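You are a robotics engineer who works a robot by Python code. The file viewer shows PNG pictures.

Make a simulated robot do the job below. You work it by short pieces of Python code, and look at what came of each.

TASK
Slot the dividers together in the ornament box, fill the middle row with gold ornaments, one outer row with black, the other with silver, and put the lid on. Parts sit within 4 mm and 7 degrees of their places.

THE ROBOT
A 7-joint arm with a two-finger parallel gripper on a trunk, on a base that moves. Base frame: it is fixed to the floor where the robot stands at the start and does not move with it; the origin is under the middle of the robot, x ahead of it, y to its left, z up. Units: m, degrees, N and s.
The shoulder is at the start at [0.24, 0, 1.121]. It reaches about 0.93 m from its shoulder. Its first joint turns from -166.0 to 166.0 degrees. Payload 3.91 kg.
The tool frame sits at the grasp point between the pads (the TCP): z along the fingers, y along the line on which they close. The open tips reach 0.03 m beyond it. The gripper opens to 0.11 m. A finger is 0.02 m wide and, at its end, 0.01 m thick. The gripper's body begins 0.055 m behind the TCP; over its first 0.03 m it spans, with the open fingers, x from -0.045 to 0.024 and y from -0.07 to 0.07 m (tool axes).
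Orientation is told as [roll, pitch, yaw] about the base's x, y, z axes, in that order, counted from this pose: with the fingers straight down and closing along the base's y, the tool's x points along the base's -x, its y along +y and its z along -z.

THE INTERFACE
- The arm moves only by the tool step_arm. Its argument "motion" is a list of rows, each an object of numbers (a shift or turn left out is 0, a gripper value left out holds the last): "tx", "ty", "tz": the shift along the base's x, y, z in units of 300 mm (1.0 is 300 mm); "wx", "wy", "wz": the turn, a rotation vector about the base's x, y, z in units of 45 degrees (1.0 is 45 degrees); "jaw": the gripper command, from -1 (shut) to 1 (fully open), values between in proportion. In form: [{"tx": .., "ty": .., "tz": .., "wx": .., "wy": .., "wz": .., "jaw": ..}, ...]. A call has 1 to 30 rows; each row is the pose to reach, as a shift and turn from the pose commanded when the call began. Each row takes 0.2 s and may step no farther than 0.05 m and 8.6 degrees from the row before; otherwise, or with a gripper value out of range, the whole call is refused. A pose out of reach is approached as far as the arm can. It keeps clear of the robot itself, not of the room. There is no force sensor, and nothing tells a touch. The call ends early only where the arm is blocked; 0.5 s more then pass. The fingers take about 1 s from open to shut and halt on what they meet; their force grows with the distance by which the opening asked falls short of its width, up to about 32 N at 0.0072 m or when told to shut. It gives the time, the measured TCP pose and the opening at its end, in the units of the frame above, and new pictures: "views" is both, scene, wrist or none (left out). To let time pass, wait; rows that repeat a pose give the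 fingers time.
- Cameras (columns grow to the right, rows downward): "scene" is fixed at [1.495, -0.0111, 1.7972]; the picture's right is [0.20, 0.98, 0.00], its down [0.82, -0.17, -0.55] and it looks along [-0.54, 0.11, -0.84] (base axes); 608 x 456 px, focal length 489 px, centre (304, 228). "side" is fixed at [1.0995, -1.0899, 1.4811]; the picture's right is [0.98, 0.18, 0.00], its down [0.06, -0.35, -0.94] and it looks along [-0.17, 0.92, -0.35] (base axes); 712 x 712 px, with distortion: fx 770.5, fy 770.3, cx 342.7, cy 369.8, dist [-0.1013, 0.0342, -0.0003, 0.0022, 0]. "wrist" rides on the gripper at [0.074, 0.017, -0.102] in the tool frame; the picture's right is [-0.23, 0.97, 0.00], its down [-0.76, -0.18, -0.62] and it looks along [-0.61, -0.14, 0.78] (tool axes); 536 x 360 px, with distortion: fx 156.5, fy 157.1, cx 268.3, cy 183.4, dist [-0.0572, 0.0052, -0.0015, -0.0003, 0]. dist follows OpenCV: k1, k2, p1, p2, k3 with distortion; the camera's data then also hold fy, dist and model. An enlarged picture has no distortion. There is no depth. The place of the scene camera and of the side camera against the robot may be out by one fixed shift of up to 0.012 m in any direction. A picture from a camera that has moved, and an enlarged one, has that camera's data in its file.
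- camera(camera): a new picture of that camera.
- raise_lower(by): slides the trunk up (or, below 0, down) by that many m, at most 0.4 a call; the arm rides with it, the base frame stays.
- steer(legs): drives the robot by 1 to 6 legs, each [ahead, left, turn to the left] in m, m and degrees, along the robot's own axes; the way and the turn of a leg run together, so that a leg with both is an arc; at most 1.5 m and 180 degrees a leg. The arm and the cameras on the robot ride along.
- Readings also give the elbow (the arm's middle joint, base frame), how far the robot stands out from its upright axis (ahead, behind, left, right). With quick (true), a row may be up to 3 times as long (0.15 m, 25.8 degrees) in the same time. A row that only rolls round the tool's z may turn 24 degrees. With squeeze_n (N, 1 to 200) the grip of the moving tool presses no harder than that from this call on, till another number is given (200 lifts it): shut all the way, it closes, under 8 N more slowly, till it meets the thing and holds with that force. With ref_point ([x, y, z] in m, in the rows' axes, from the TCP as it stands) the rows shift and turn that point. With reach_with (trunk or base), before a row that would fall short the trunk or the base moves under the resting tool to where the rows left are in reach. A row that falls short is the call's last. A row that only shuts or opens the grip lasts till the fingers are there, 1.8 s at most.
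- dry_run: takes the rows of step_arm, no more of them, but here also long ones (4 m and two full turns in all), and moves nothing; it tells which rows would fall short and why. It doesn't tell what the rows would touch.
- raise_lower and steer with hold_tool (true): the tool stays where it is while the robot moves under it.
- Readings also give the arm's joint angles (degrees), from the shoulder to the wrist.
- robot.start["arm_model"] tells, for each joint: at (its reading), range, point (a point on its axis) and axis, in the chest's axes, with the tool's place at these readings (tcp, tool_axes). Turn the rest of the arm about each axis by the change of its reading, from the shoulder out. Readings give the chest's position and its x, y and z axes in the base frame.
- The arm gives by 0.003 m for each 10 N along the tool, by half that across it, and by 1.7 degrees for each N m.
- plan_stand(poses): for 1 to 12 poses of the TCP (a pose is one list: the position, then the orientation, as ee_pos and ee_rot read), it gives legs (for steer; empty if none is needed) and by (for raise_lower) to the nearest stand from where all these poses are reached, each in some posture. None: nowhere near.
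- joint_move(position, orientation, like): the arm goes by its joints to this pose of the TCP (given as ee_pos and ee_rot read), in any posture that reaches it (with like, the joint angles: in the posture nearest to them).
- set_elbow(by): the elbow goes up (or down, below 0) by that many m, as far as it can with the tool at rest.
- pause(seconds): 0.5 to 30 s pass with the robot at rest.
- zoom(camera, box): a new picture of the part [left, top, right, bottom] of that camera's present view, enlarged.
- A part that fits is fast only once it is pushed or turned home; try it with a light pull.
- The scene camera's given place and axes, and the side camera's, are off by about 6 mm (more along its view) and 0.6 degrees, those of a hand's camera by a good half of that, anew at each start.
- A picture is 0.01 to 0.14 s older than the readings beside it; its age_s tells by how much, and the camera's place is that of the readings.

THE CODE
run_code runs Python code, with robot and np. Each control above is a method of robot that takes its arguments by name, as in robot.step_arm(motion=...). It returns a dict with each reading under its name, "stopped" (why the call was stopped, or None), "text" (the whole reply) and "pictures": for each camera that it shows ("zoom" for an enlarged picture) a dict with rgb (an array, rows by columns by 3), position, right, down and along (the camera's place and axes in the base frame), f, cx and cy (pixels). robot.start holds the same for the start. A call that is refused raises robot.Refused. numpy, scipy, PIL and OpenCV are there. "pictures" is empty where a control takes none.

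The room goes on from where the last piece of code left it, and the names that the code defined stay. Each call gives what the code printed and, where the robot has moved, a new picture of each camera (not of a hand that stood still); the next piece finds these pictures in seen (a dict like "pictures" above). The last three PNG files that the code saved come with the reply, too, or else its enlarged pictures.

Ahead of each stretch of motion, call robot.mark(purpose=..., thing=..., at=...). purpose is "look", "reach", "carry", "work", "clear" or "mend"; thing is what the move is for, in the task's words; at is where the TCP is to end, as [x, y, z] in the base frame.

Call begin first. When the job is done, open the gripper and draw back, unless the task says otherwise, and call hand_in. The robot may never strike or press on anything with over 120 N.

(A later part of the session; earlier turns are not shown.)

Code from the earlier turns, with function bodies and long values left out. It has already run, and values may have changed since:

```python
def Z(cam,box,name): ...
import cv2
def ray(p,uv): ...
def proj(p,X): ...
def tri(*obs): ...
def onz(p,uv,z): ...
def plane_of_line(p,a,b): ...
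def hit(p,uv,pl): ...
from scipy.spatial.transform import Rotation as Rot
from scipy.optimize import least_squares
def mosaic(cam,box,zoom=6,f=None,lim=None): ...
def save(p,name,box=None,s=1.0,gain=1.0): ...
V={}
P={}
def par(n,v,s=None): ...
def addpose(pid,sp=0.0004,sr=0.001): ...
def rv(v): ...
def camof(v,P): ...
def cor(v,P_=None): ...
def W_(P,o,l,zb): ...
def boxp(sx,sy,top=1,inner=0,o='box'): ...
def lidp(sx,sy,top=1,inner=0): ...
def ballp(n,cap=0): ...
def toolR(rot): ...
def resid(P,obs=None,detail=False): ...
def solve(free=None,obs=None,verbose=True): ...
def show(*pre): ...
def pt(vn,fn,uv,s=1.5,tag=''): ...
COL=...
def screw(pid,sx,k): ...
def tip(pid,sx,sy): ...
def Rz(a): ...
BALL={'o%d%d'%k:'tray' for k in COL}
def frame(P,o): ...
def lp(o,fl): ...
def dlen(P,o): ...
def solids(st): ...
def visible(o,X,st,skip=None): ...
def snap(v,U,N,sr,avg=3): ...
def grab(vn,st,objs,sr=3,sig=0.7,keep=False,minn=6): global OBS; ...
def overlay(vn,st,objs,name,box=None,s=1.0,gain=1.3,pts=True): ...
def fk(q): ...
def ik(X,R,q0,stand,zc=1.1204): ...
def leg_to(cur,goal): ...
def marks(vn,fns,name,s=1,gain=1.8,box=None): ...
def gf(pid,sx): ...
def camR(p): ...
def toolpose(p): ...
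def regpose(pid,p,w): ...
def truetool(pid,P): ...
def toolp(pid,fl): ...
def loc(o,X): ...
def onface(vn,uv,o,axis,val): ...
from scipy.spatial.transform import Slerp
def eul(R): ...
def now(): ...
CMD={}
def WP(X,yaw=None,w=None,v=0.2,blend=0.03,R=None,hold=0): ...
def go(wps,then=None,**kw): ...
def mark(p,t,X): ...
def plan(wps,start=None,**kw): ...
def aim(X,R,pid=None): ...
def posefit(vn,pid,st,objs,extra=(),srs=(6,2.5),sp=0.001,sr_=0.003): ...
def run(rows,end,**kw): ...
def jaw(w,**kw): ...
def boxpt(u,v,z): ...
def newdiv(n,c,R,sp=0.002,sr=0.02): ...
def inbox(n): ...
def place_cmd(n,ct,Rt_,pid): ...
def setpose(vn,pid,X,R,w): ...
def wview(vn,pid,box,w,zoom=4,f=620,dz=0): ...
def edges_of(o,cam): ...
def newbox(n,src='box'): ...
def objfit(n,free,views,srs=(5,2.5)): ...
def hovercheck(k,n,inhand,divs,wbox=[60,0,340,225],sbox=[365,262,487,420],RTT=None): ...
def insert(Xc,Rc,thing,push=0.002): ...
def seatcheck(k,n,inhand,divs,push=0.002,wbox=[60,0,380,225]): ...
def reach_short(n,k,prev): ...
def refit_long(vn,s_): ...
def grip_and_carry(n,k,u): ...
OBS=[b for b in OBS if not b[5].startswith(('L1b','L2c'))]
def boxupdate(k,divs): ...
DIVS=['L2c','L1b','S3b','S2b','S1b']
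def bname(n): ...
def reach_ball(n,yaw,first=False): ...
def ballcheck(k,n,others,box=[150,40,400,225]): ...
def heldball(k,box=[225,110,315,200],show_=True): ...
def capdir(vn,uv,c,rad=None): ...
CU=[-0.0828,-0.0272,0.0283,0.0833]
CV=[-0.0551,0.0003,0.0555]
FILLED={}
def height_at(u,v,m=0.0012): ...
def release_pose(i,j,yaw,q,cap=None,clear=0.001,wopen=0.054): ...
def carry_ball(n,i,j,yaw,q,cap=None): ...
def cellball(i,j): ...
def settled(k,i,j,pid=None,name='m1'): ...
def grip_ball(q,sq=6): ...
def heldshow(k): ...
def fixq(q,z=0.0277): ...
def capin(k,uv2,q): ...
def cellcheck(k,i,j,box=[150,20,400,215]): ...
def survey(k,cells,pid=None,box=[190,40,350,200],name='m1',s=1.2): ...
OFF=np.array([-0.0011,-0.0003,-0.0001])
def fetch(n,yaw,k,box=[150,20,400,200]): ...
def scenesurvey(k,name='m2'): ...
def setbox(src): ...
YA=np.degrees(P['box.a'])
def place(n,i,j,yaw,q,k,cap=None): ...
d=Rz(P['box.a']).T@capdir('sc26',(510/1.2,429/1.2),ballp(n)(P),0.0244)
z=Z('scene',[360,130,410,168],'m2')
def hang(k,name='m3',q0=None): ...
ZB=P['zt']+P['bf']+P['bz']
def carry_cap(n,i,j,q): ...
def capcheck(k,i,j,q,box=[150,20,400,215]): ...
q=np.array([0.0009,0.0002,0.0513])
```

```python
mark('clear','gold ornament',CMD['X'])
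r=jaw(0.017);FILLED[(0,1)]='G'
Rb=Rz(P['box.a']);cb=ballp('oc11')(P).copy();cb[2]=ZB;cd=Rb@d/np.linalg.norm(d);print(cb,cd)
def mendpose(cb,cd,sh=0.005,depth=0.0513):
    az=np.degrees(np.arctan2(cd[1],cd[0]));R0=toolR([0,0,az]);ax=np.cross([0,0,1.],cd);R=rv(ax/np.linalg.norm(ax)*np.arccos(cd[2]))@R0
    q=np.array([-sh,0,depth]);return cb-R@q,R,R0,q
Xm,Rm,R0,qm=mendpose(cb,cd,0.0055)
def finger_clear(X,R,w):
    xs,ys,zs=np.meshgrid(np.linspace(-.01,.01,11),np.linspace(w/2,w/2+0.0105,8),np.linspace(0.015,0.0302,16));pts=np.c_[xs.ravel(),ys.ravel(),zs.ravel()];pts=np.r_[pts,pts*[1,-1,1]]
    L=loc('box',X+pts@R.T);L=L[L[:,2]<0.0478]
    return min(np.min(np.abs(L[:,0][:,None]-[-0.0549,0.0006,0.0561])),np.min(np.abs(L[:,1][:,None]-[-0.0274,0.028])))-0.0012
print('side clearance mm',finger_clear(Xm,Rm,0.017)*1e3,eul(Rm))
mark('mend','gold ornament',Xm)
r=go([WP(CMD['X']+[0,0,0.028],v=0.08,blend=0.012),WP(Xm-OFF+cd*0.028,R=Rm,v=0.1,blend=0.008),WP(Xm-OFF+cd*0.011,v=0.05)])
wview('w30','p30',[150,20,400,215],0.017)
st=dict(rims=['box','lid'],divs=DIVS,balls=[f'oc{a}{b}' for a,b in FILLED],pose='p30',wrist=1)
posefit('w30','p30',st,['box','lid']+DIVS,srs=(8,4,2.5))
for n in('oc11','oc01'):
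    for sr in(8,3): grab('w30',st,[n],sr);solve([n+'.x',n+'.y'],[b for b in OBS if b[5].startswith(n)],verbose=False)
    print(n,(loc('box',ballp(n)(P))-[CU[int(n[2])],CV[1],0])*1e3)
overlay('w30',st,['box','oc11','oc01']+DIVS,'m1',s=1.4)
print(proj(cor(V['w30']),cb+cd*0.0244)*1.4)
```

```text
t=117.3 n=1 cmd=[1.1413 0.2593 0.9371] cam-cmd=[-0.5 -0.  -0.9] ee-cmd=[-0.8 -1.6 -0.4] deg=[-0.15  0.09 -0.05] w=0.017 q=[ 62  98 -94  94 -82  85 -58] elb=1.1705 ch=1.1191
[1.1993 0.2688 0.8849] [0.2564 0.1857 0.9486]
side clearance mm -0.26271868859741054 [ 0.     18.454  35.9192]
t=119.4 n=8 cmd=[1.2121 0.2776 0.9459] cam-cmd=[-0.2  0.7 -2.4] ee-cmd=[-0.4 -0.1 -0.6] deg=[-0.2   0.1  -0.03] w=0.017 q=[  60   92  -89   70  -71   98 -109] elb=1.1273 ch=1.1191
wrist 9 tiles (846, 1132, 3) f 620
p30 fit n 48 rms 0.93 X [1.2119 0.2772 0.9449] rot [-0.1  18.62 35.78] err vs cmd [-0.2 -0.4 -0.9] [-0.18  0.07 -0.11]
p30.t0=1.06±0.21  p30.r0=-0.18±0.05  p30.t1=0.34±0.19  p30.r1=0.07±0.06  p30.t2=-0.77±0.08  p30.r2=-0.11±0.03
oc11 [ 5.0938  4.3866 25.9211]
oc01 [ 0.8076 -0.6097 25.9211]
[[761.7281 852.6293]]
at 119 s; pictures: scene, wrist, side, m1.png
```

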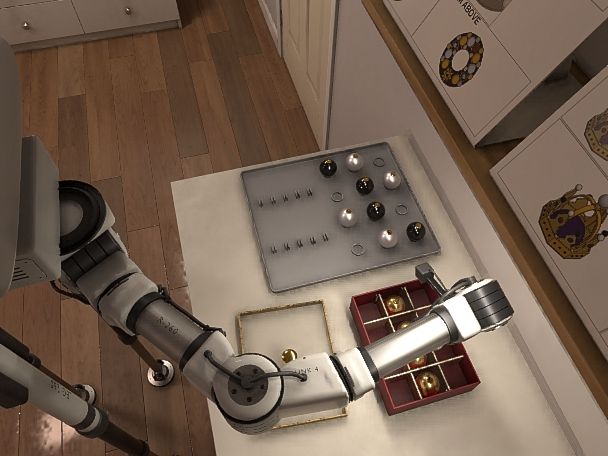

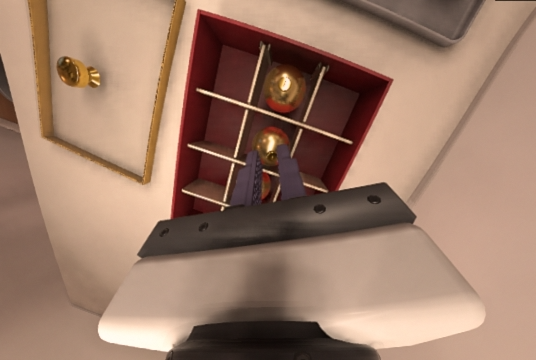

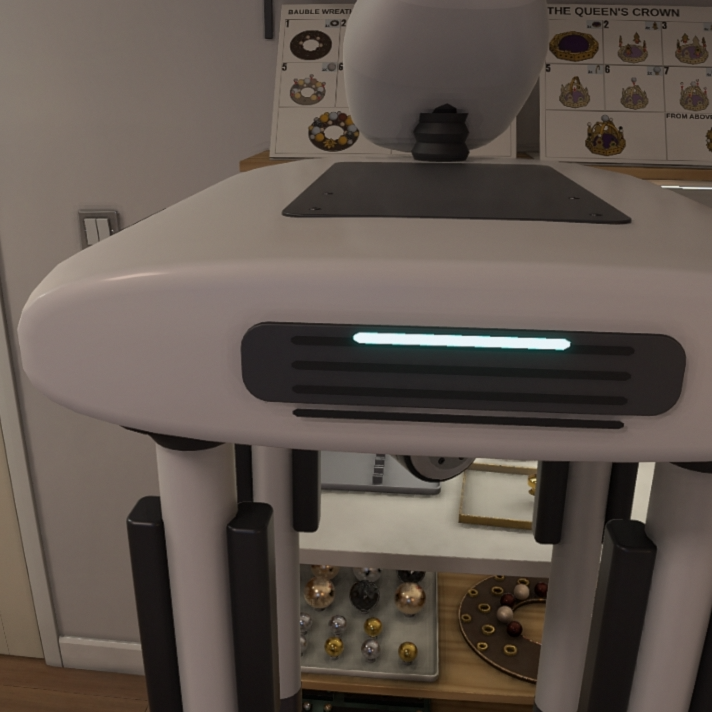

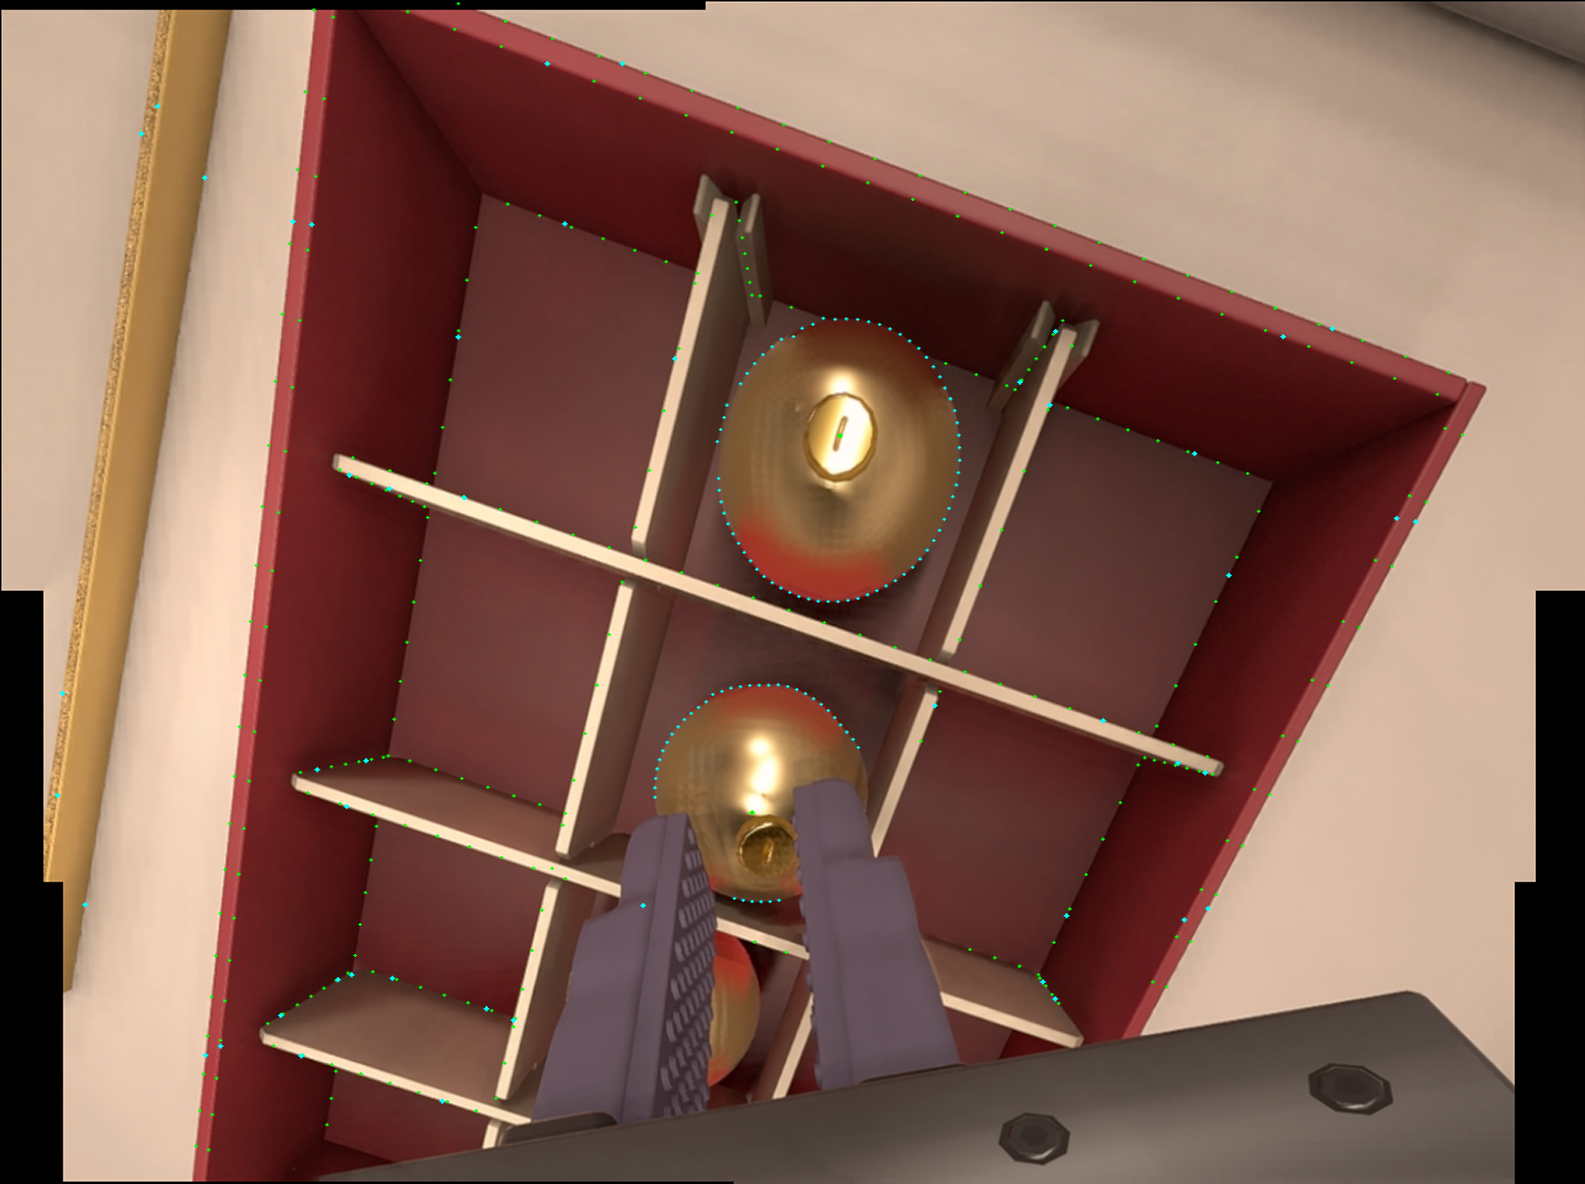

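```python
z=robot.zoom(camera='wrist',box=[240,130,310,177])['pictures']['zoom'];z['cam']='wrist';V['z30']=z;setpose('z30','pz30',*truetool('p30',P),0.017);save(z,'m1',s=2.5,gain=1.5)
cb=ballp('oc11')(P).copy();cb[2]=ZB+0.0002
Xc_,res=tri((cor(V['w30']),(768/1.4,851/1.4)),(cor(V['sc26']),(510/1.2,429/1.2)));print(Xc_-cb,res,np.linalg.norm(Xc_-cb))
cd=capdir('w30',(768/1.4,851/1.4),cb,0.0243);print(cd,Rb.T@cd,np.degrees(np.arccos(cd[2])));print(proj(cor(V['z30']),cb+cd*0.0243)*2.5)
def mendpose(cb,cd,az,sh,depth=0.0513):
    R0=toolR([0,0,az]);ax=np.cross([0,0,1.],cd);R=rv(ax/np.linalg.norm(ax)*np.arccos(cd[2]))@R0
    q=np.array([-sh,0,depth]);return cb-R@q,R,R0,q
for az in(30,36,42,50):
    print(az,[[round(finger_clear(*mendpose(cb,cd,az,sh)[:2],w)*1e3,1) for sh in(0.005,0.006,0.007)] for w in(0.017,0.0138)])
```

```text
[0.0057 0.0053 0.0213] [0.0002, 0.0002] 0.02270374126028
[0.2235 0.2231 0.9488] [0.2423 0.2025 0.9488] 18.409894649628264
[[613.3441 516.8927]]
30 [[np.float64(-1.2), np.float64(-1.2), np.float64(-1.2)], [np.float64(-0.8), np.float64(-0.2), np.float64(0.2)]]
36 [[np.float64(-1.2), np.float64(-1.1), np.float64(-0.6)], [np.float64(-0.2), np.float64(0.3), np.float64(0.9)]]
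42 [[np.float64(-1.0), np.float64(-0.2), np.float64(0.4)], [np.float64(0.5), np.float64(1.1), np.float64(1.6)]]
50 [[np.float64(-1.1), np.float64(-0.4), np.float64(0.3)], [np.float64(-0.2), np.float64(0.8), np.float64(1.4)]]
at 119 s; pictures: m1.png
```

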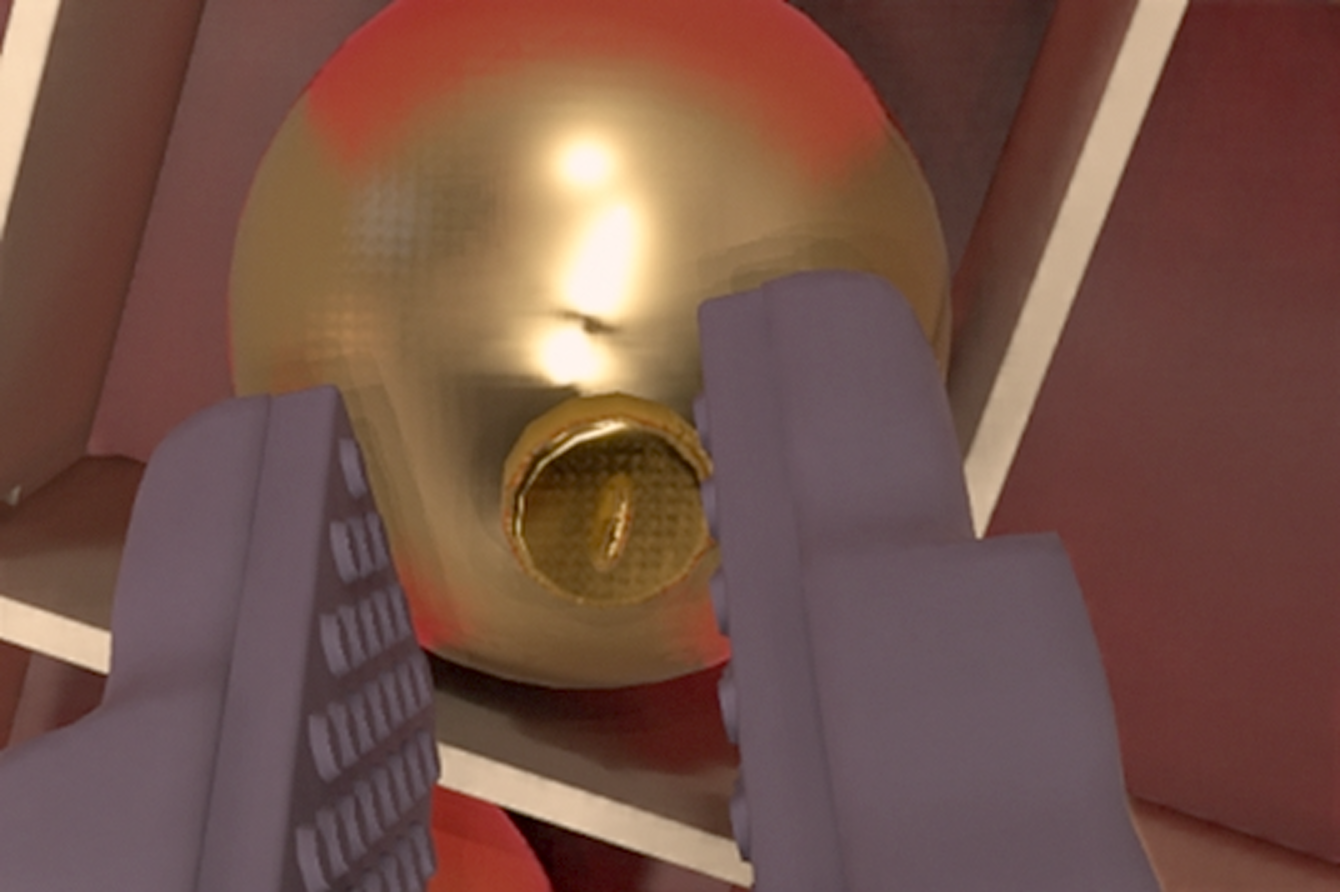

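```python
Xm,Rm,R0,qm=mendpose(cb,cd,44,0.0055);print(finger_clear(Xm,Rm,0.0138))
Xc,Rc=aim(Xm,Rm,'p30');Rc=Rm;Xc=Xm-np.array([-0.0005,-0.0004,-0.0007])
mark('mend','gold ornament',Xm)
r=go([WP(Xc+cd*0.007,R=Rc,w=0.0138,v=0.012,blend=0.001),WP(Xc,v=0.015)])
wview('w31','p31',[150,20,400,215],0.0138)
st=dict(rims=['box','lid'],divs=DIVS,balls=[f'oc{a}{b}' for a,b in FILLED],pose='p31',wrist=1)
posefit('w31','p31',st,['box','lid','oc01']+DIVS,srs=(8,4,2.5))
X,R=truetool('p31',P);print('ball',R.T@(cb-X)*1e3,'cap top',R.T@(cb+cd*0.0243-X)*1e3)
z=Z('wrist',[240,130,310,177],'m1');save(z,'m1',s=2,gain=1.5)
```

```text
0.001018128175496225
t=121.2 n=5 cmd=[1.2075 0.2771 0.9362] cam-cmd=[-1.1  0.3  1.1] ee-cmd=[-2. -2.  1.] deg=[-0.17 -0.19  0.27] w=0.0148 q=[  58   91  -90   70  -73  100 -116] elb=1.1265 ch=1.1191
wrist 9 tiles (846, 1132, 3) f 620
p31 fit n 117 rms 0.67 X [1.2061 0.2769 0.9362] rot [-0.5  18.4  44.07] err vs cmd [-1.4 -0.2 -0. ] [-0.12 -0.12  0.18]
p31.t0=-0.53±0.20  p31.r0=-0.12±0.05  p31.t1=0.24±0.17  p31.r1=-0.12±0.06  p31.t2=0.03±0.08  p31.r2=0.18±0.03
ball [-6.1854 -0.603  51.8009] cap top [-6.1886 -0.6959 27.5011]
m1 (357, 536, 3) {'position': array([1.1669, 0.264 , 1.0575]), 'right': array([-0.5259,  0.8466, -0.0814]), 'down': array([0.7793, 0.5179, 0.3529]), 'along': array([ 0.3409,  0.1222, -0.9321]), 'f': 1182.7, 'cx': 216.3, 'cy': 405.6, 'age_s': 0.034}
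at 121 s; pictures: scene, wrist, side, m1.png
```

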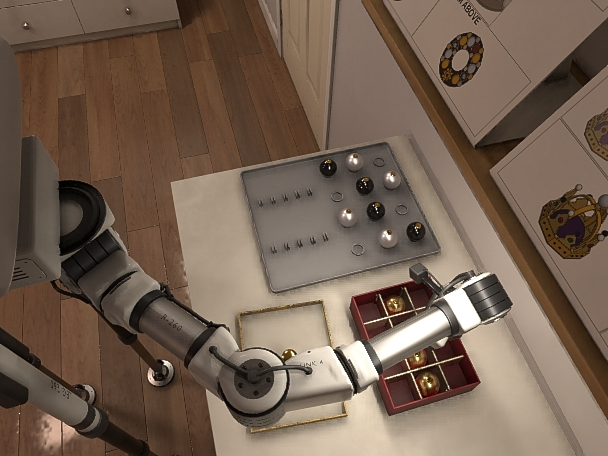

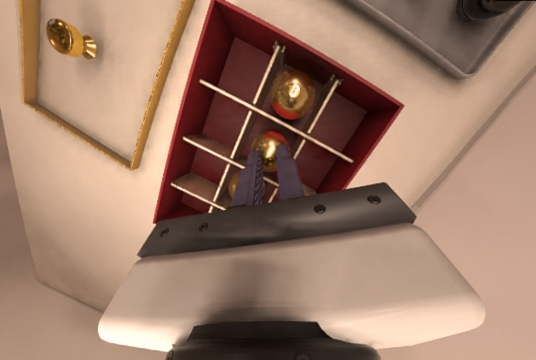

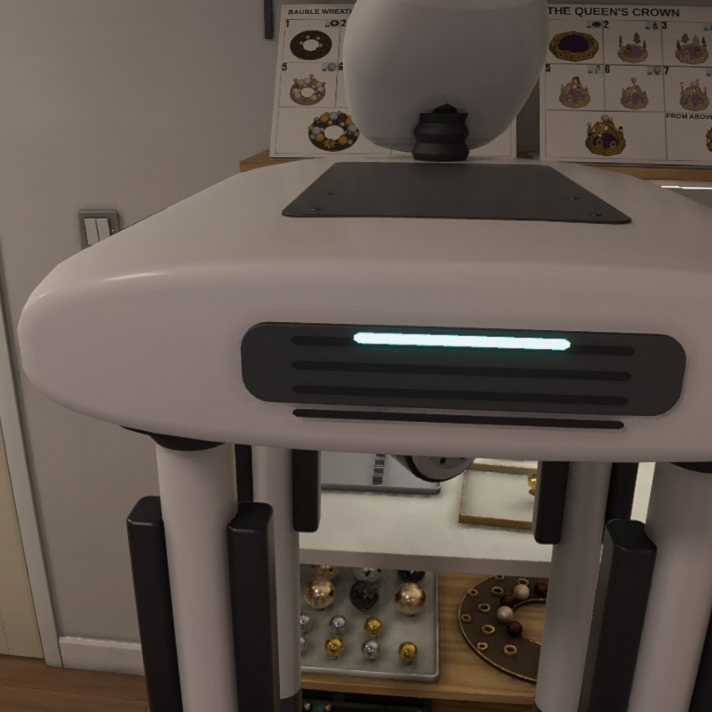

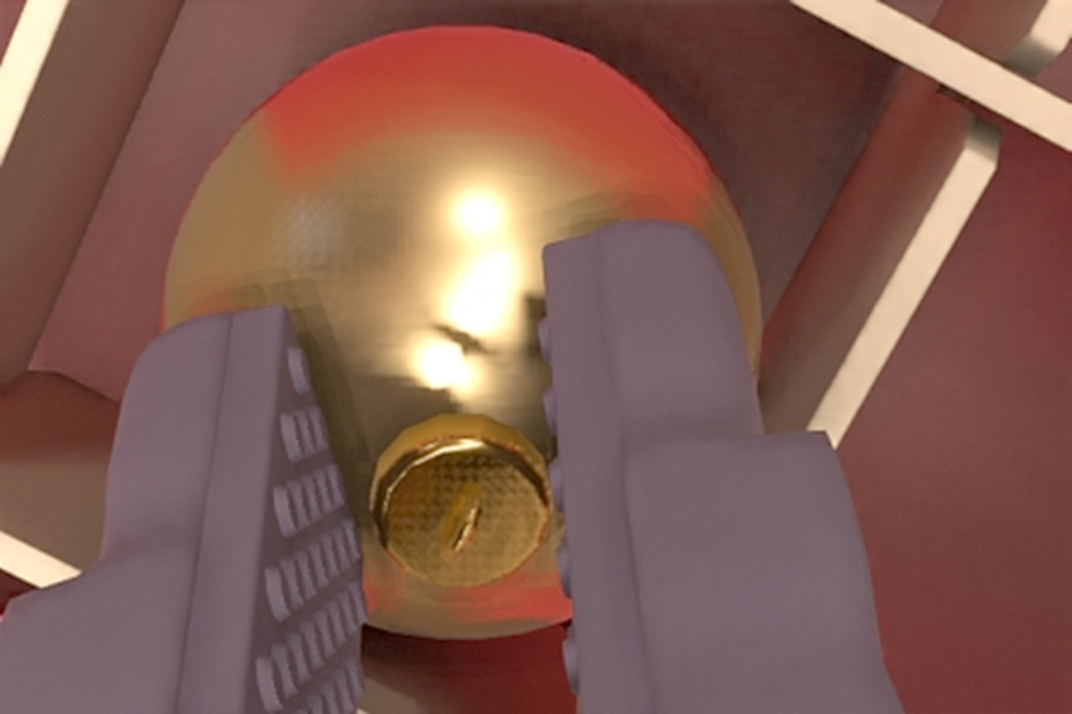

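```python
def grip_to(dl,sq=6,tol=0.0004):
    d=CMD['R']@dl
    if np.abs(d).max()<tol: return jaw(0,squeeze_n=sq)
    row=dict(tx=d[0]/.3,ty=d[1]/.3,tz=d[2]/.3,jaw=CMD['w']/0.055-1)
    return run([row,dict(row,jaw=-1)],dict(X=CMD['X']+d,R=CMD['R'],w=0),squeeze_n=sq)
r=grip_to(np.array([-0.0005,-0.0004,0.0005]));assert r['gripper_width']>0.009
q=hang(31,'m2',np.array([-0.0058,0,0.0513]))
Xe=boxpt(CU[1],CV[1],ZB+0.0005)-R0@q-OFF+[0,0,0.0003]
Rh=Slerp([0,1],Rot.from_matrix([CMD['R'],R0]))(0.5).as_matrix();Xh=(cb+boxpt(CU[1],CV[1],ZB))/2+[-0.0005,-0.0005,0.0022]-Rh@q-OFF
mark('mend','gold ornament',Xe+OFF)
rows,end=plan([WP(Xh,R=Rh,v=0.02,blend=0.004),WP(Xe,R=R0,v=0.02)],wmax=16);r=run(rows,end)
e=capcheck(32,1,1,q);q=hang(32,'m3',q)
```

```text
t=122.5 n=2 cmd=[1.208  0.277  0.9356] cam-cmd=[-1.4  0.1  1.4] ee-cmd=[-2.4 -2.   1.2] deg=[-0.17 -0.19  0.27] w=0.011 q=[  58   91  -90   70  -73   99 -116] elb=1.128 ch=1.1191
hanging ball in tool [-6.3 -0.1 51.4] -> [-6.2 -0.1 51.3] n 46 med 0.48
t=124.4 n=7 cmd=[1.1912 0.2601 0.9371] cam-cmd=[-0.3 -0.3  0. ] ee-cmd=[-0.8 -0.6 -1. ] deg=[ 0.1  -0.02  0.07] w=0.011 q=[  66   95  -92   91  -85   88 -103] elb=1.1497 ch=1.1191
wrist 9 tiles (846, 1132, 3) f 620
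p32 fit n 42 rms 1.02 X [1.1907 0.2591 0.9367] rot [ 0.17 -0.05 44.08] err vs cmd [-0.5 -1.  -0.5] [0.16 0.08 0.08]
p32.t0=0.77±0.16  p32.r0=0.16±0.06  p32.t1=-1.06±0.19  p32.r1=0.08±0.06  p32.t2=-0.38±0.11  p32.r2=0.08±0.03
ball - place [ 0.4 -0.6  0.4]
hanging ball in tool [-5.9 -0.  51.3] -> [-5.9 -0.  51.3] n 36 med 0.2
at 124 s; pictures: scene, wrist, side, m2.png, m1.png, m3.png
```

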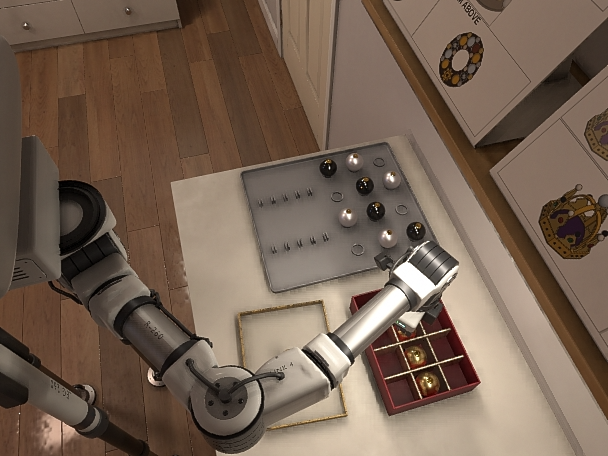

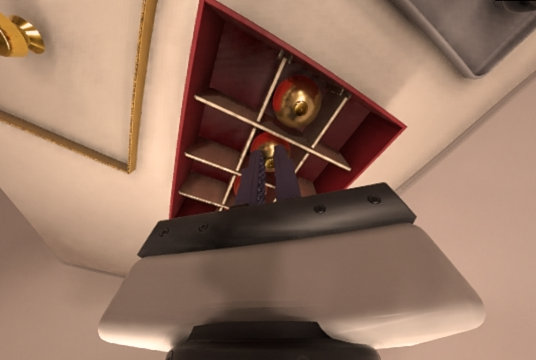

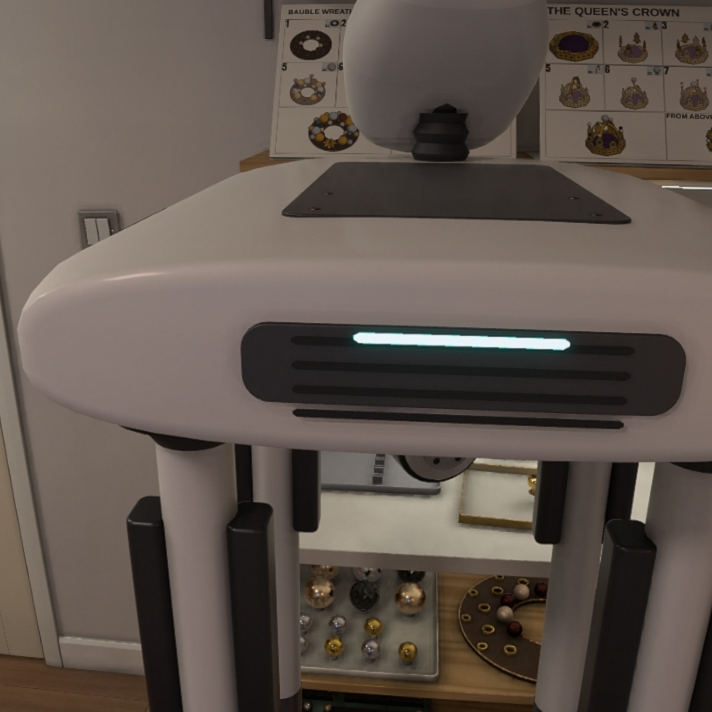

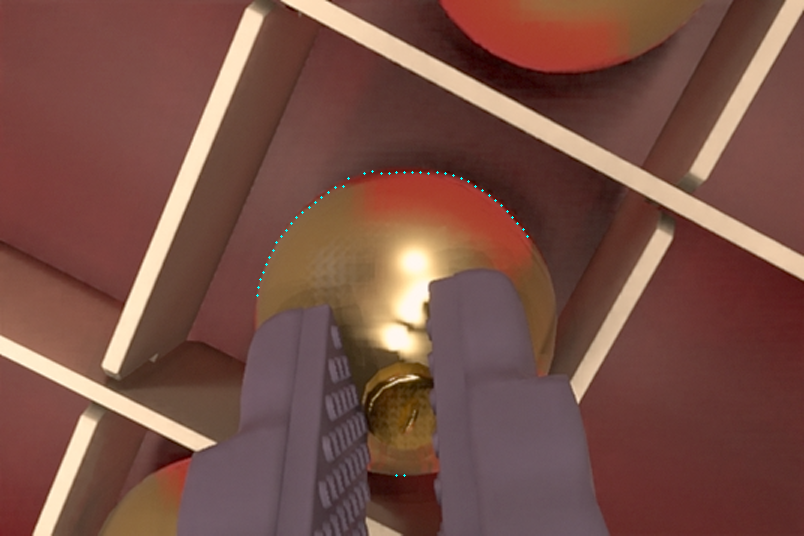

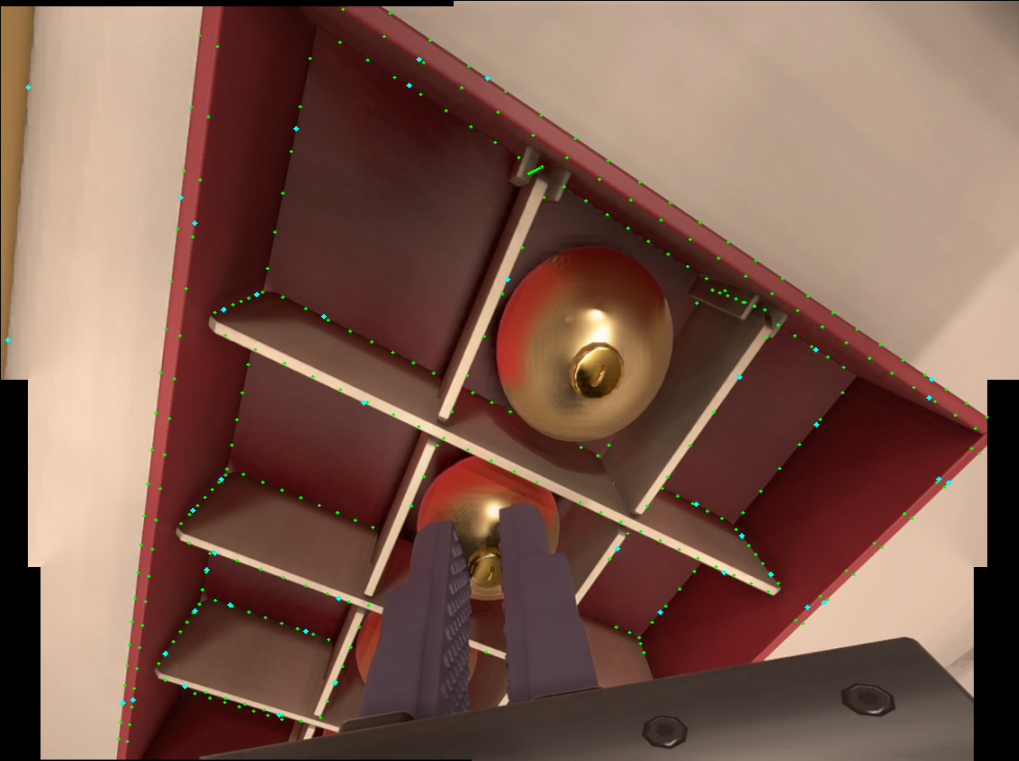

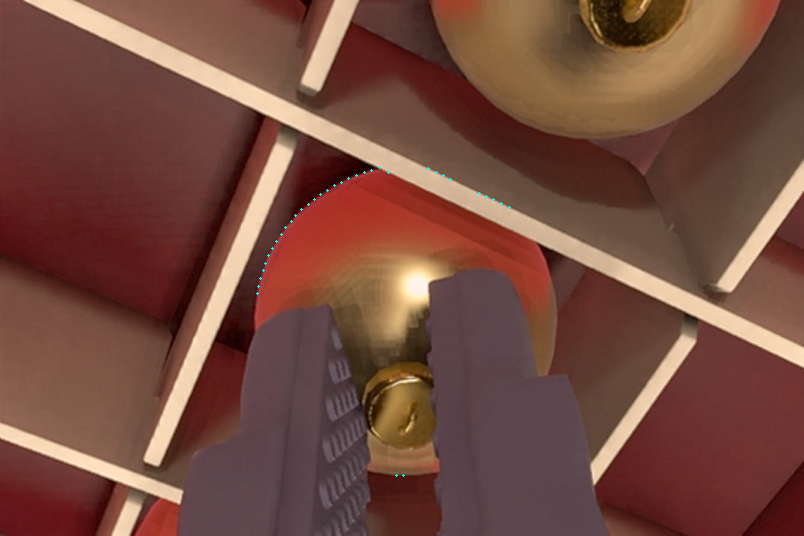

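```python
mark('clear','gold ornament',CMD['X']);r=jaw(0.018)
def fetch_cap(n,k,box=[130,0,420,200]):
    g=ballp(n)(P)+[0,0,0.0513];mark('reach',bname(n),g);gc=g-OFF-[0,0,0.0004]
    go([WP(np.r_[CMD['X'][:2],0.982],v=0.12,blend=0.02),WP(np.r_[gc[:2],0.982],YA,v=0.23,blend=0.022),WP(gc,v=0.07)])
    wview(f'w{k}',f'p{k}',box,CMD['w'])
    st=dict(rims=['box'],divs=[],balls=list(BALL),pose=f'p{k}',wrist=1)
    posefit(f'w{k}',f'p{k}',st,list(BALL),srs=(10,4,2.5),sp=0.0007,sr_=0.002)
    X,R=truetool(f'p{k}',P);q=R.T@(ballp(n)(P)-X);print('ball in tool',(q*1e3).round(1))
    dl=q-[0,0,0.0513];assert np.abs(dl).max()<0.0025
    dl=np.where(np.abs(dl)<[0.0015,0.0008,0.0005],0,dl)
    r=grip_to(dl);assert 0.0095<r['gripper_width']<0.0125
    return hang(k,q0=np.array([q[0]-dl[0],0,q[2]-dl[2]]))
q=fetch_cap('o32',33);scenesurvey(33)
```

```text
t=124.9 n=1 cmd=[1.1912 0.2601 0.9371] cam-cmd=[-0.8  0.2  0. ] ee-cmd=[-1.3 -0.2 -0.9] deg=[ 0.11 -0.02  0.07] w=0.018 q=[  65   95  -92   91  -85   88 -103] elb=1.1497 ch=1.1191
t=127.6 n=11 cmd=[0.9767 0.3593 0.9363] cam-cmd=[ 0.2 -0.  -0.3] ee-cmd=[-0.4 -2.   0.7] deg=[-0.05 -0.23 -0.03] w=0.018 q=[ 32  96 -95  67 -83  88 -55] elb=1.1505 ch=1.1192
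wrist 9 tiles (894, 1355, 3) f 620
p33 fit n 182 rms 0.4 X [0.9767 0.3589 0.9363] rot [-0.05 -0.12  5.09] err vs cmd [-0.  -0.4  0.1] [-0.04 -0.13  0.02]
p33.t0=0.82±0.31  p33.r0=-0.04±0.09  p33.t1=-0.06±0.29  p33.r1=-0.13±0.10  p33.t2=-0.01±0.29  p33.r2=0.02±0.07
ball in tool [ 1.1  0.2 51.1]
t=129.5 n=1 cmd=[0.9767 0.3593 0.9363] cam-cmd=[0.5 0.2 0.2] ee-cmd=[-1.4 -1.2 -0.3] deg=[ 0.08 -0.07 -0.06] w=0.0107 q=[ 32  96 -95  67 -82  88 -55] elb=1.1524 ch=1.1192
hanging ball in tool [ 1.  -0.1 52. ] -> [ 1.5 -0.  51.1] n 51 med 0.25
scene 6 tiles (889, 862, 3) f 2900
b33 edges 14 rms 0.5
b33.x=1221.76±0.07  b33.y=266.17±0.07  b33.a=5.06±0.04
(2, 1)G:[ 0.9 -2. ]  (3, 1)G:[-1.4  0.2]  (1, 1)G:[-0.5 -0.3]  (0, 1)G:[ 0.9 -0.8]
at 130 s; pictures: scene, wrist, side, m3.png, m2.png
```

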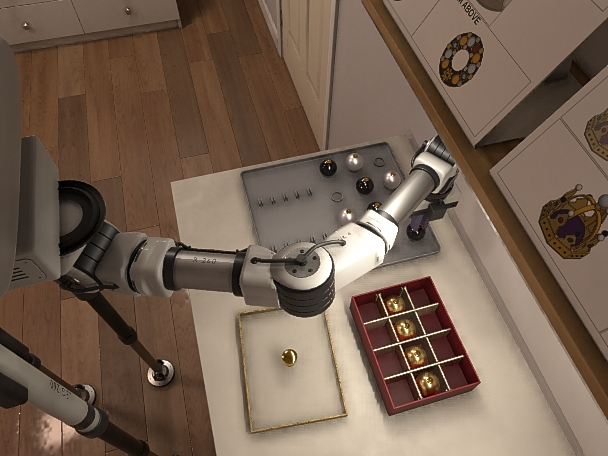

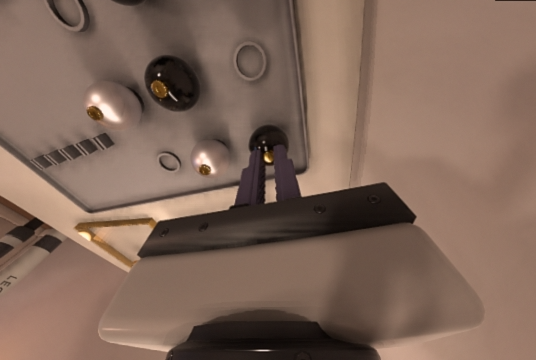

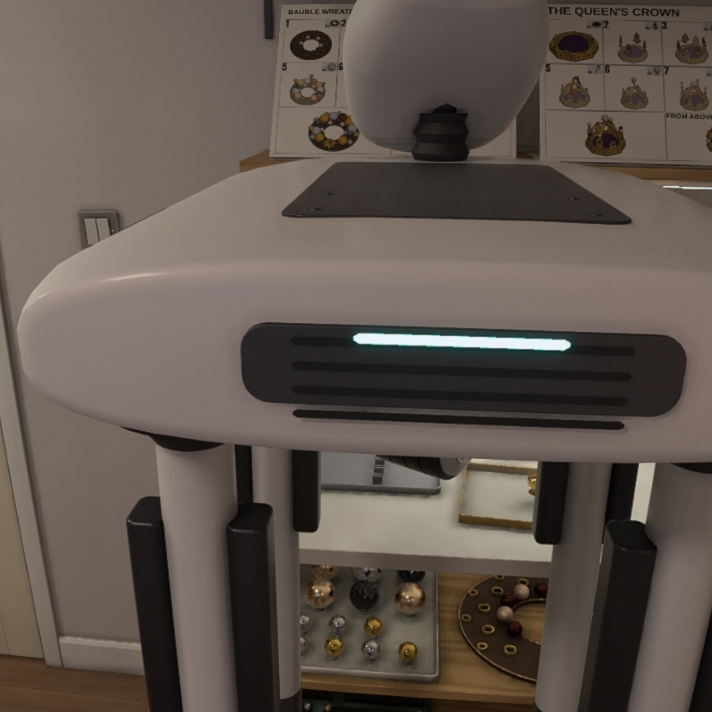

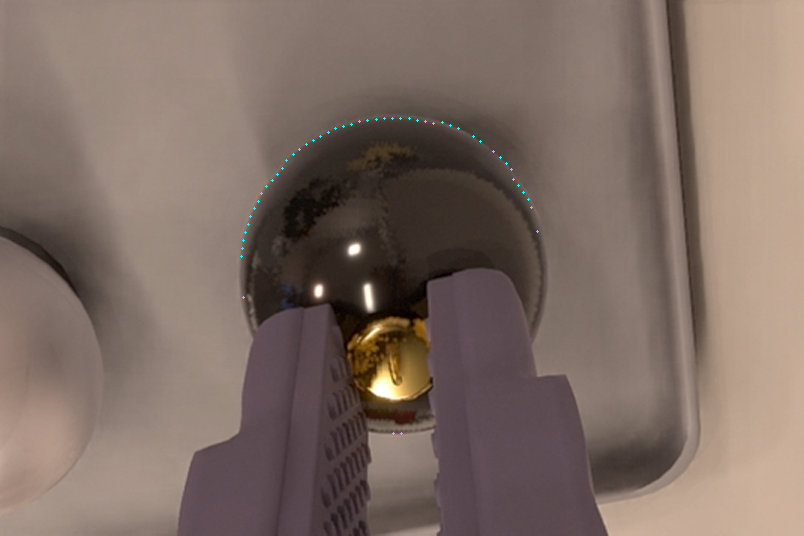

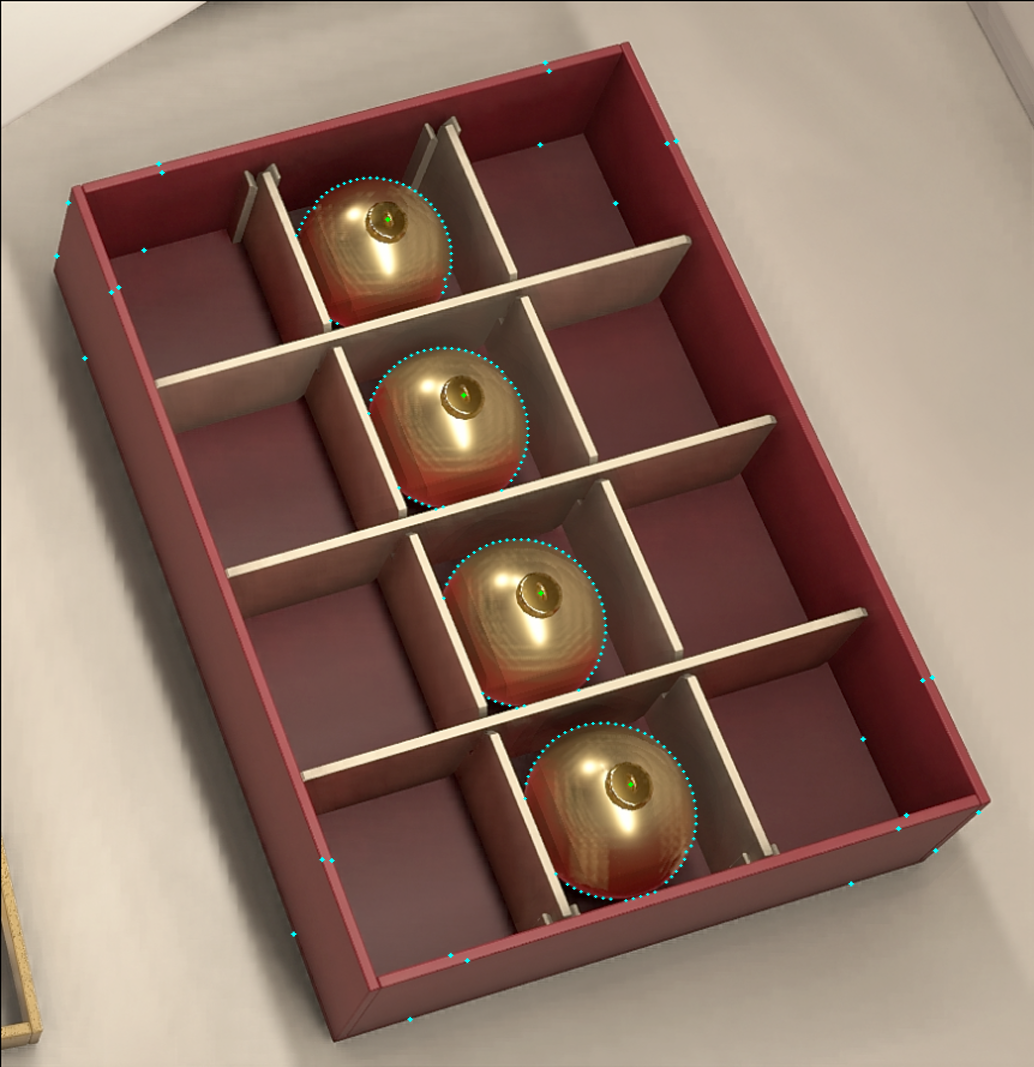

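```python
OFF=np.array([-0.0007,-0.0005,-0.0001]);CU[:]=[-0.0829,-0.0274,0.0280,0.0832];CV[:]=[-0.0552,0.0001,0.0554]
def place_cap(n,i,j,q,k):
    carry_cap(n,i,j,q);e=capcheck(k,i,j,q);qq=hang(k,None,q)
    assert np.hypot(*e[:2])<0.0022 and -0.0012<e[2]<0.0018 and np.abs(qq-q).max()<0.0015,(e,qq)
    mark('clear',bname(n),CMD['X']);jaw(0.018);FILLED[(i,j)]=COL[int(n[1]),int(n[2])]
place_cap('o32',3,2,q,34)
q=fetch_cap('o21',35)
```

```text
t=133.3 n=17 cmd=[1.3019 0.3293 0.9369] cam-cmd=[-1.  -0.6 -0.4] ee-cmd=[-1.4 -2.3 -1. ] deg=[ 0.   -0.01 -0.1 ] w=0.0107 q=[ 58  95 -94  62 -84  88 -87] elb=1.1457 ch=1.1191
wrist 9 tiles (846, 1132, 3) f 620
p34 fit n 32 rms 1.13 X [1.3003 0.3278 0.9358] rot [-0.1  -0.02  4.97] err vs cmd [-1.6 -1.5 -1.1] [-0.1  -0.03 -0.1 ]
p34.t0=-0.91±0.27  p34.r0=-0.10±0.07  p34.t1=-0.67±0.20  p34.r1=-0.03±0.11  p34.t2=-1.03±0.18  p34.r2=-0.10±0.04
ball - place [-0.9 -1.  -0.2]
hanging ball in tool [ 2.   0.1 50.4] -> [ 1.6  0.1 51.1] n 36 med 0.29
t=133.8 n=1 cmd=[1.3019 0.3293 0.9369] cam-cmd=[-1.  -0.6 -0.5] ee-cmd=[-1.4 -2.3 -1.1] deg=[-0.01 -0.02 -0.09] w=0.0176 q=[ 58  95 -94  62 -84  88 -87] elb=1.1457 ch=1.1191
t=137.0 n=14 cmd=[0.9061 0.2855 0.9363] cam-cmd=[-1.6  0.6 -0.2] ee-cmd=[-2.3 -1.  -0.1] deg=[-0.06 -0.05 -0.06] w=0.0176 q=[ 32  96 -94  84 -83  86 -38] elb=1.1601 ch=1.122
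wrist 9 tiles (894, 1355, 3) f 620
p35 fit n 236 rms 0.3 X [0.9046 0.2855 0.9359] rot [-0.02 -0.06  5.04] err vs cmd [-1.6 -0.  -0.3] [-0.02 -0.06 -0.04]
p35.t0=-0.97±0.26  p35.r0=-0.02±0.10  p35.t1=0.55±0.28  p35.r1=-0.06±0.09  p35.t2=-0.30±0.20  p35.r2=-0.04±0.05
ball in tool [-0.8 -0.5 50.7]
t=138.8 n=2 cmd=[0.9061 0.2855 0.9369] cam-cmd=[-1.5  1.7  0.9] ee-cmd=[-1.4 -0.9 -0.4] deg=[-0.06 -0.06 -0.11] w=0.011 q=[ 33  97 -94  84 -83  86 -38] elb=1.1611 ch=1.1219
hanging ball in tool [-0.8 -0.1 51.9] -> [-0.5 -0.1 51.3] n 52 med 0.26
at 139 s; pictures: scene, wrist, side, m1.png, m3.png
```

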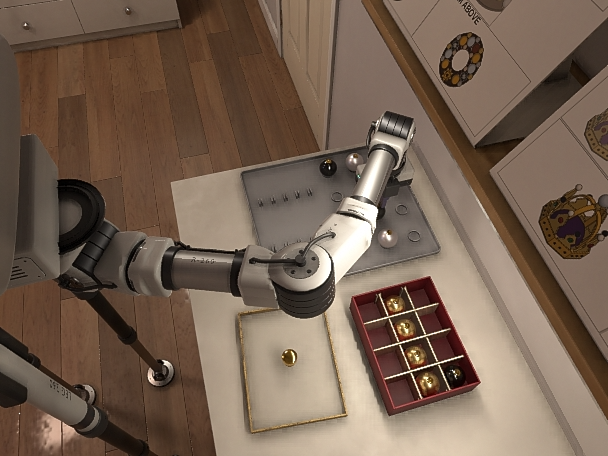

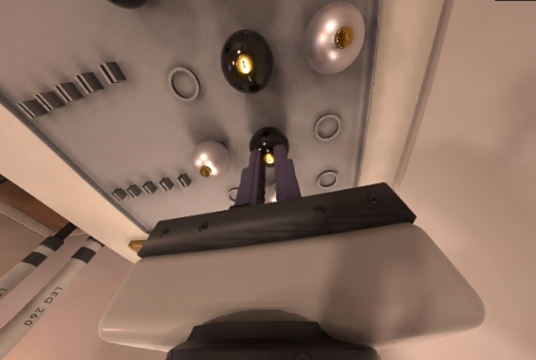

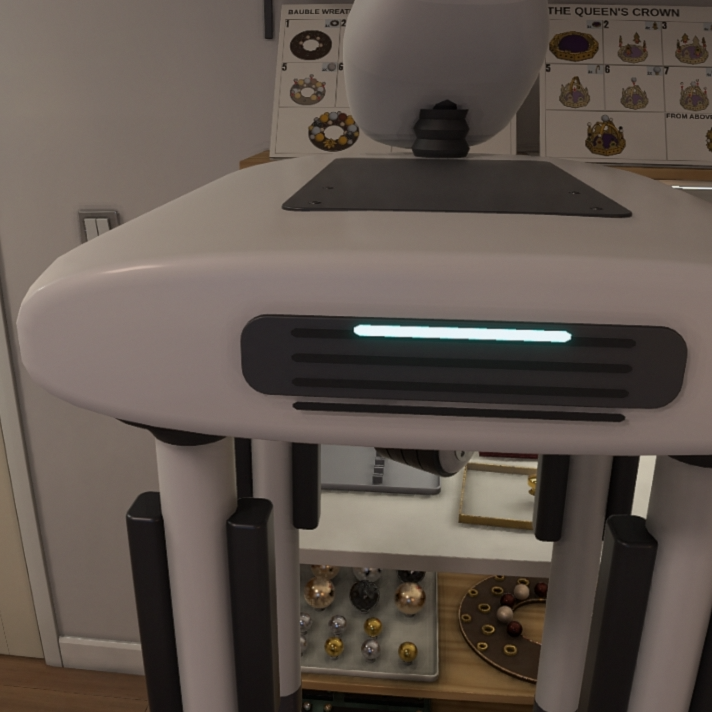

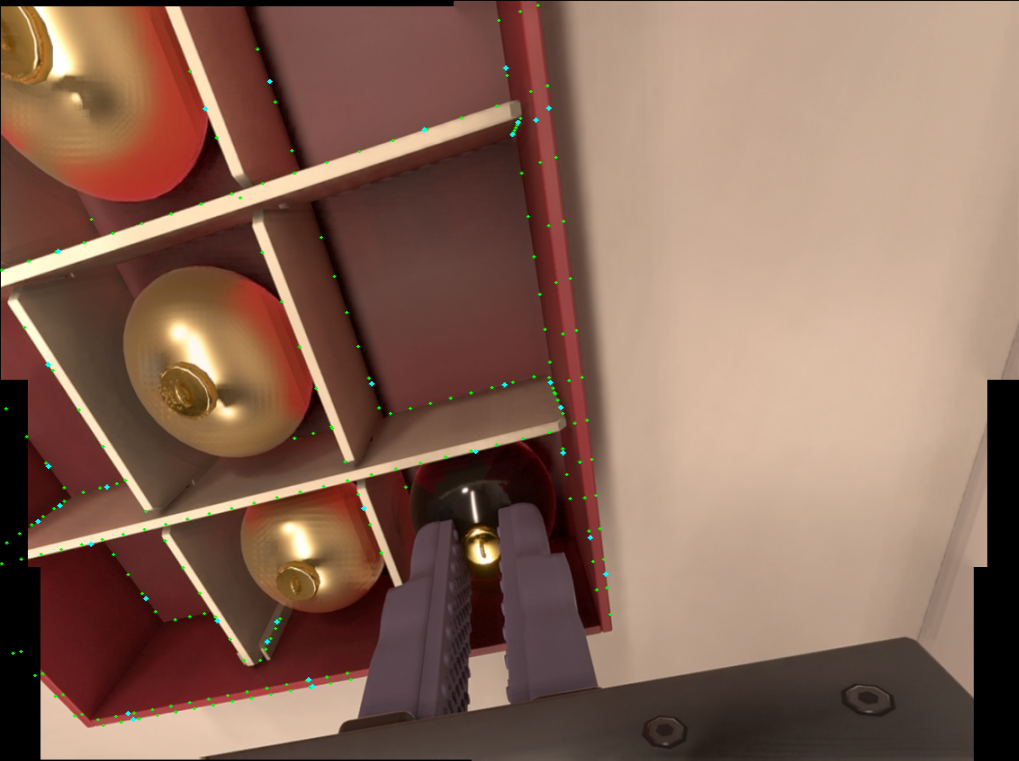

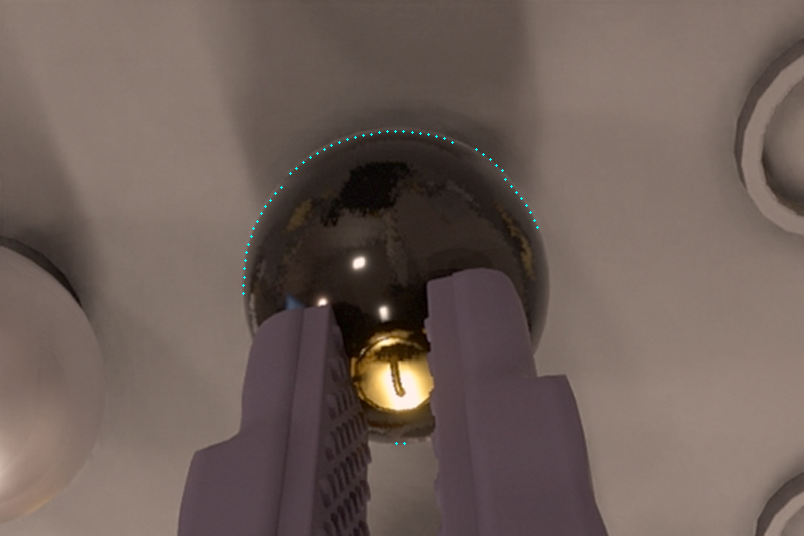

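```python
OFF=np.array([-0.0009,-0.0005,-0.0002])
place_cap('o21',2,2,q,36)
q=fetch_cap('o11',37);scenesurvey(37)
```

```text
t=142.6 n=17 cmd=[1.2451 0.3243 0.9372] cam-cmd=[-0.1  0.7  0.8] ee-cmd=[-0.5  0.2  1.2] deg=[-0.05 -0.12 -0.04] w=0.011 q=[ 58  95 -94  70 -84  88 -78] elb=1.1533 ch=1.1219
wrist 9 tiles (846, 1132, 3) f 620
p36 fit n 30 rms 0.88 X [1.2442 0.3236 0.9379] rot [-0.07 -0.01  4.97] err vs cmd [-0.9 -0.7  0.7] [-0.07 -0.02 -0.11]
p36.t0=-0.03±0.26  p36.r0=-0.07±0.08  p36.t1=0.04±0.21  p36.r1=-0.02±0.10  p36.t2=0.85±0.19  p36.r2=-0.11±0.04
ball - place [-0.  -0.3  1.7]
hanging ball in tool [ 0.1  0.1 50.4] -> [-0.3 -0.  51.3] n 42 med 0.28
t=144.0 n=1 cmd=[1.2451 0.3243 0.9372] cam-cmd=[-1.7  0.1  1.5] ee-cmd=[-2.3 -1.5  1.2] deg=[-0.07 -0.2  -0.06] w=0.018 q=[ 58  95 -94  70 -84  88 -78] elb=1.1533 ch=1.1219
t=147.4 n=15 cmd=[0.8305 0.2793 0.9364] cam-cmd=[ 0.   3.2 -0.1] ee-cmd=[-2.2  1.4 -0.4] deg=[ 0.06 -0.03 -0.1 ] w=0.018 q=[ 23  96 -94  80 -83  87 -34] elb=1.1567 ch=1.1197
wrist 9 tiles (894, 1355, 3) f 620
p37 fit n 236 rms 0.29 X [0.8301 0.2798 0.9361] rot [ 0.05 -0.04  4.9 ] err vs cmd [-0.4  0.5 -0.3] [ 0.05 -0.04 -0.17]
p37.t0=0.44±0.29  p37.r0=0.05±0.09  p37.t1=1.12±0.29  p37.r1=-0.04±0.10  p37.t2=-0.14±0.19  p37.r2=-0.17±0.06
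ball in tool [ 0.6 -1.  50.8]
t=148.7 n=2 cmd=[0.8306 0.2783 0.9369] cam-cmd=[-0.8  1.5  0.4] ee-cmd=[-2.4  0.5  0.4] deg=[-0.03 -0.04 -0.13] w=0.0103 q=[ 23  96 -94  80 -83  87 -34] elb=1.1581 ch=1.1197
hanging ball in tool [-0.  -0.1 52. ] -> [ 0.3 -0.1 51.3] n 56 med 0.23
scene 6 tiles (889, 862, 3) f 2900
b37 edges 14 rms 0.48
b37.x=1221.76±0.07  b37.y=266.17±0.07  b37.a=5.06±0.04
(2, 1)G:[ 1.2 -1.8]  (3, 1)G:[-1.3  0.4]  (1, 1)G:[-0.3 -0.1]  (0, 1)G:[ 0.9 -0.6]  (3, 2)K:[-0.4 -1.5]  (2, 2)K:[ 0.6 -0.8]
at 149 s; pictures: scene, wrist, side, m1.png, m3.png, m2.png
```

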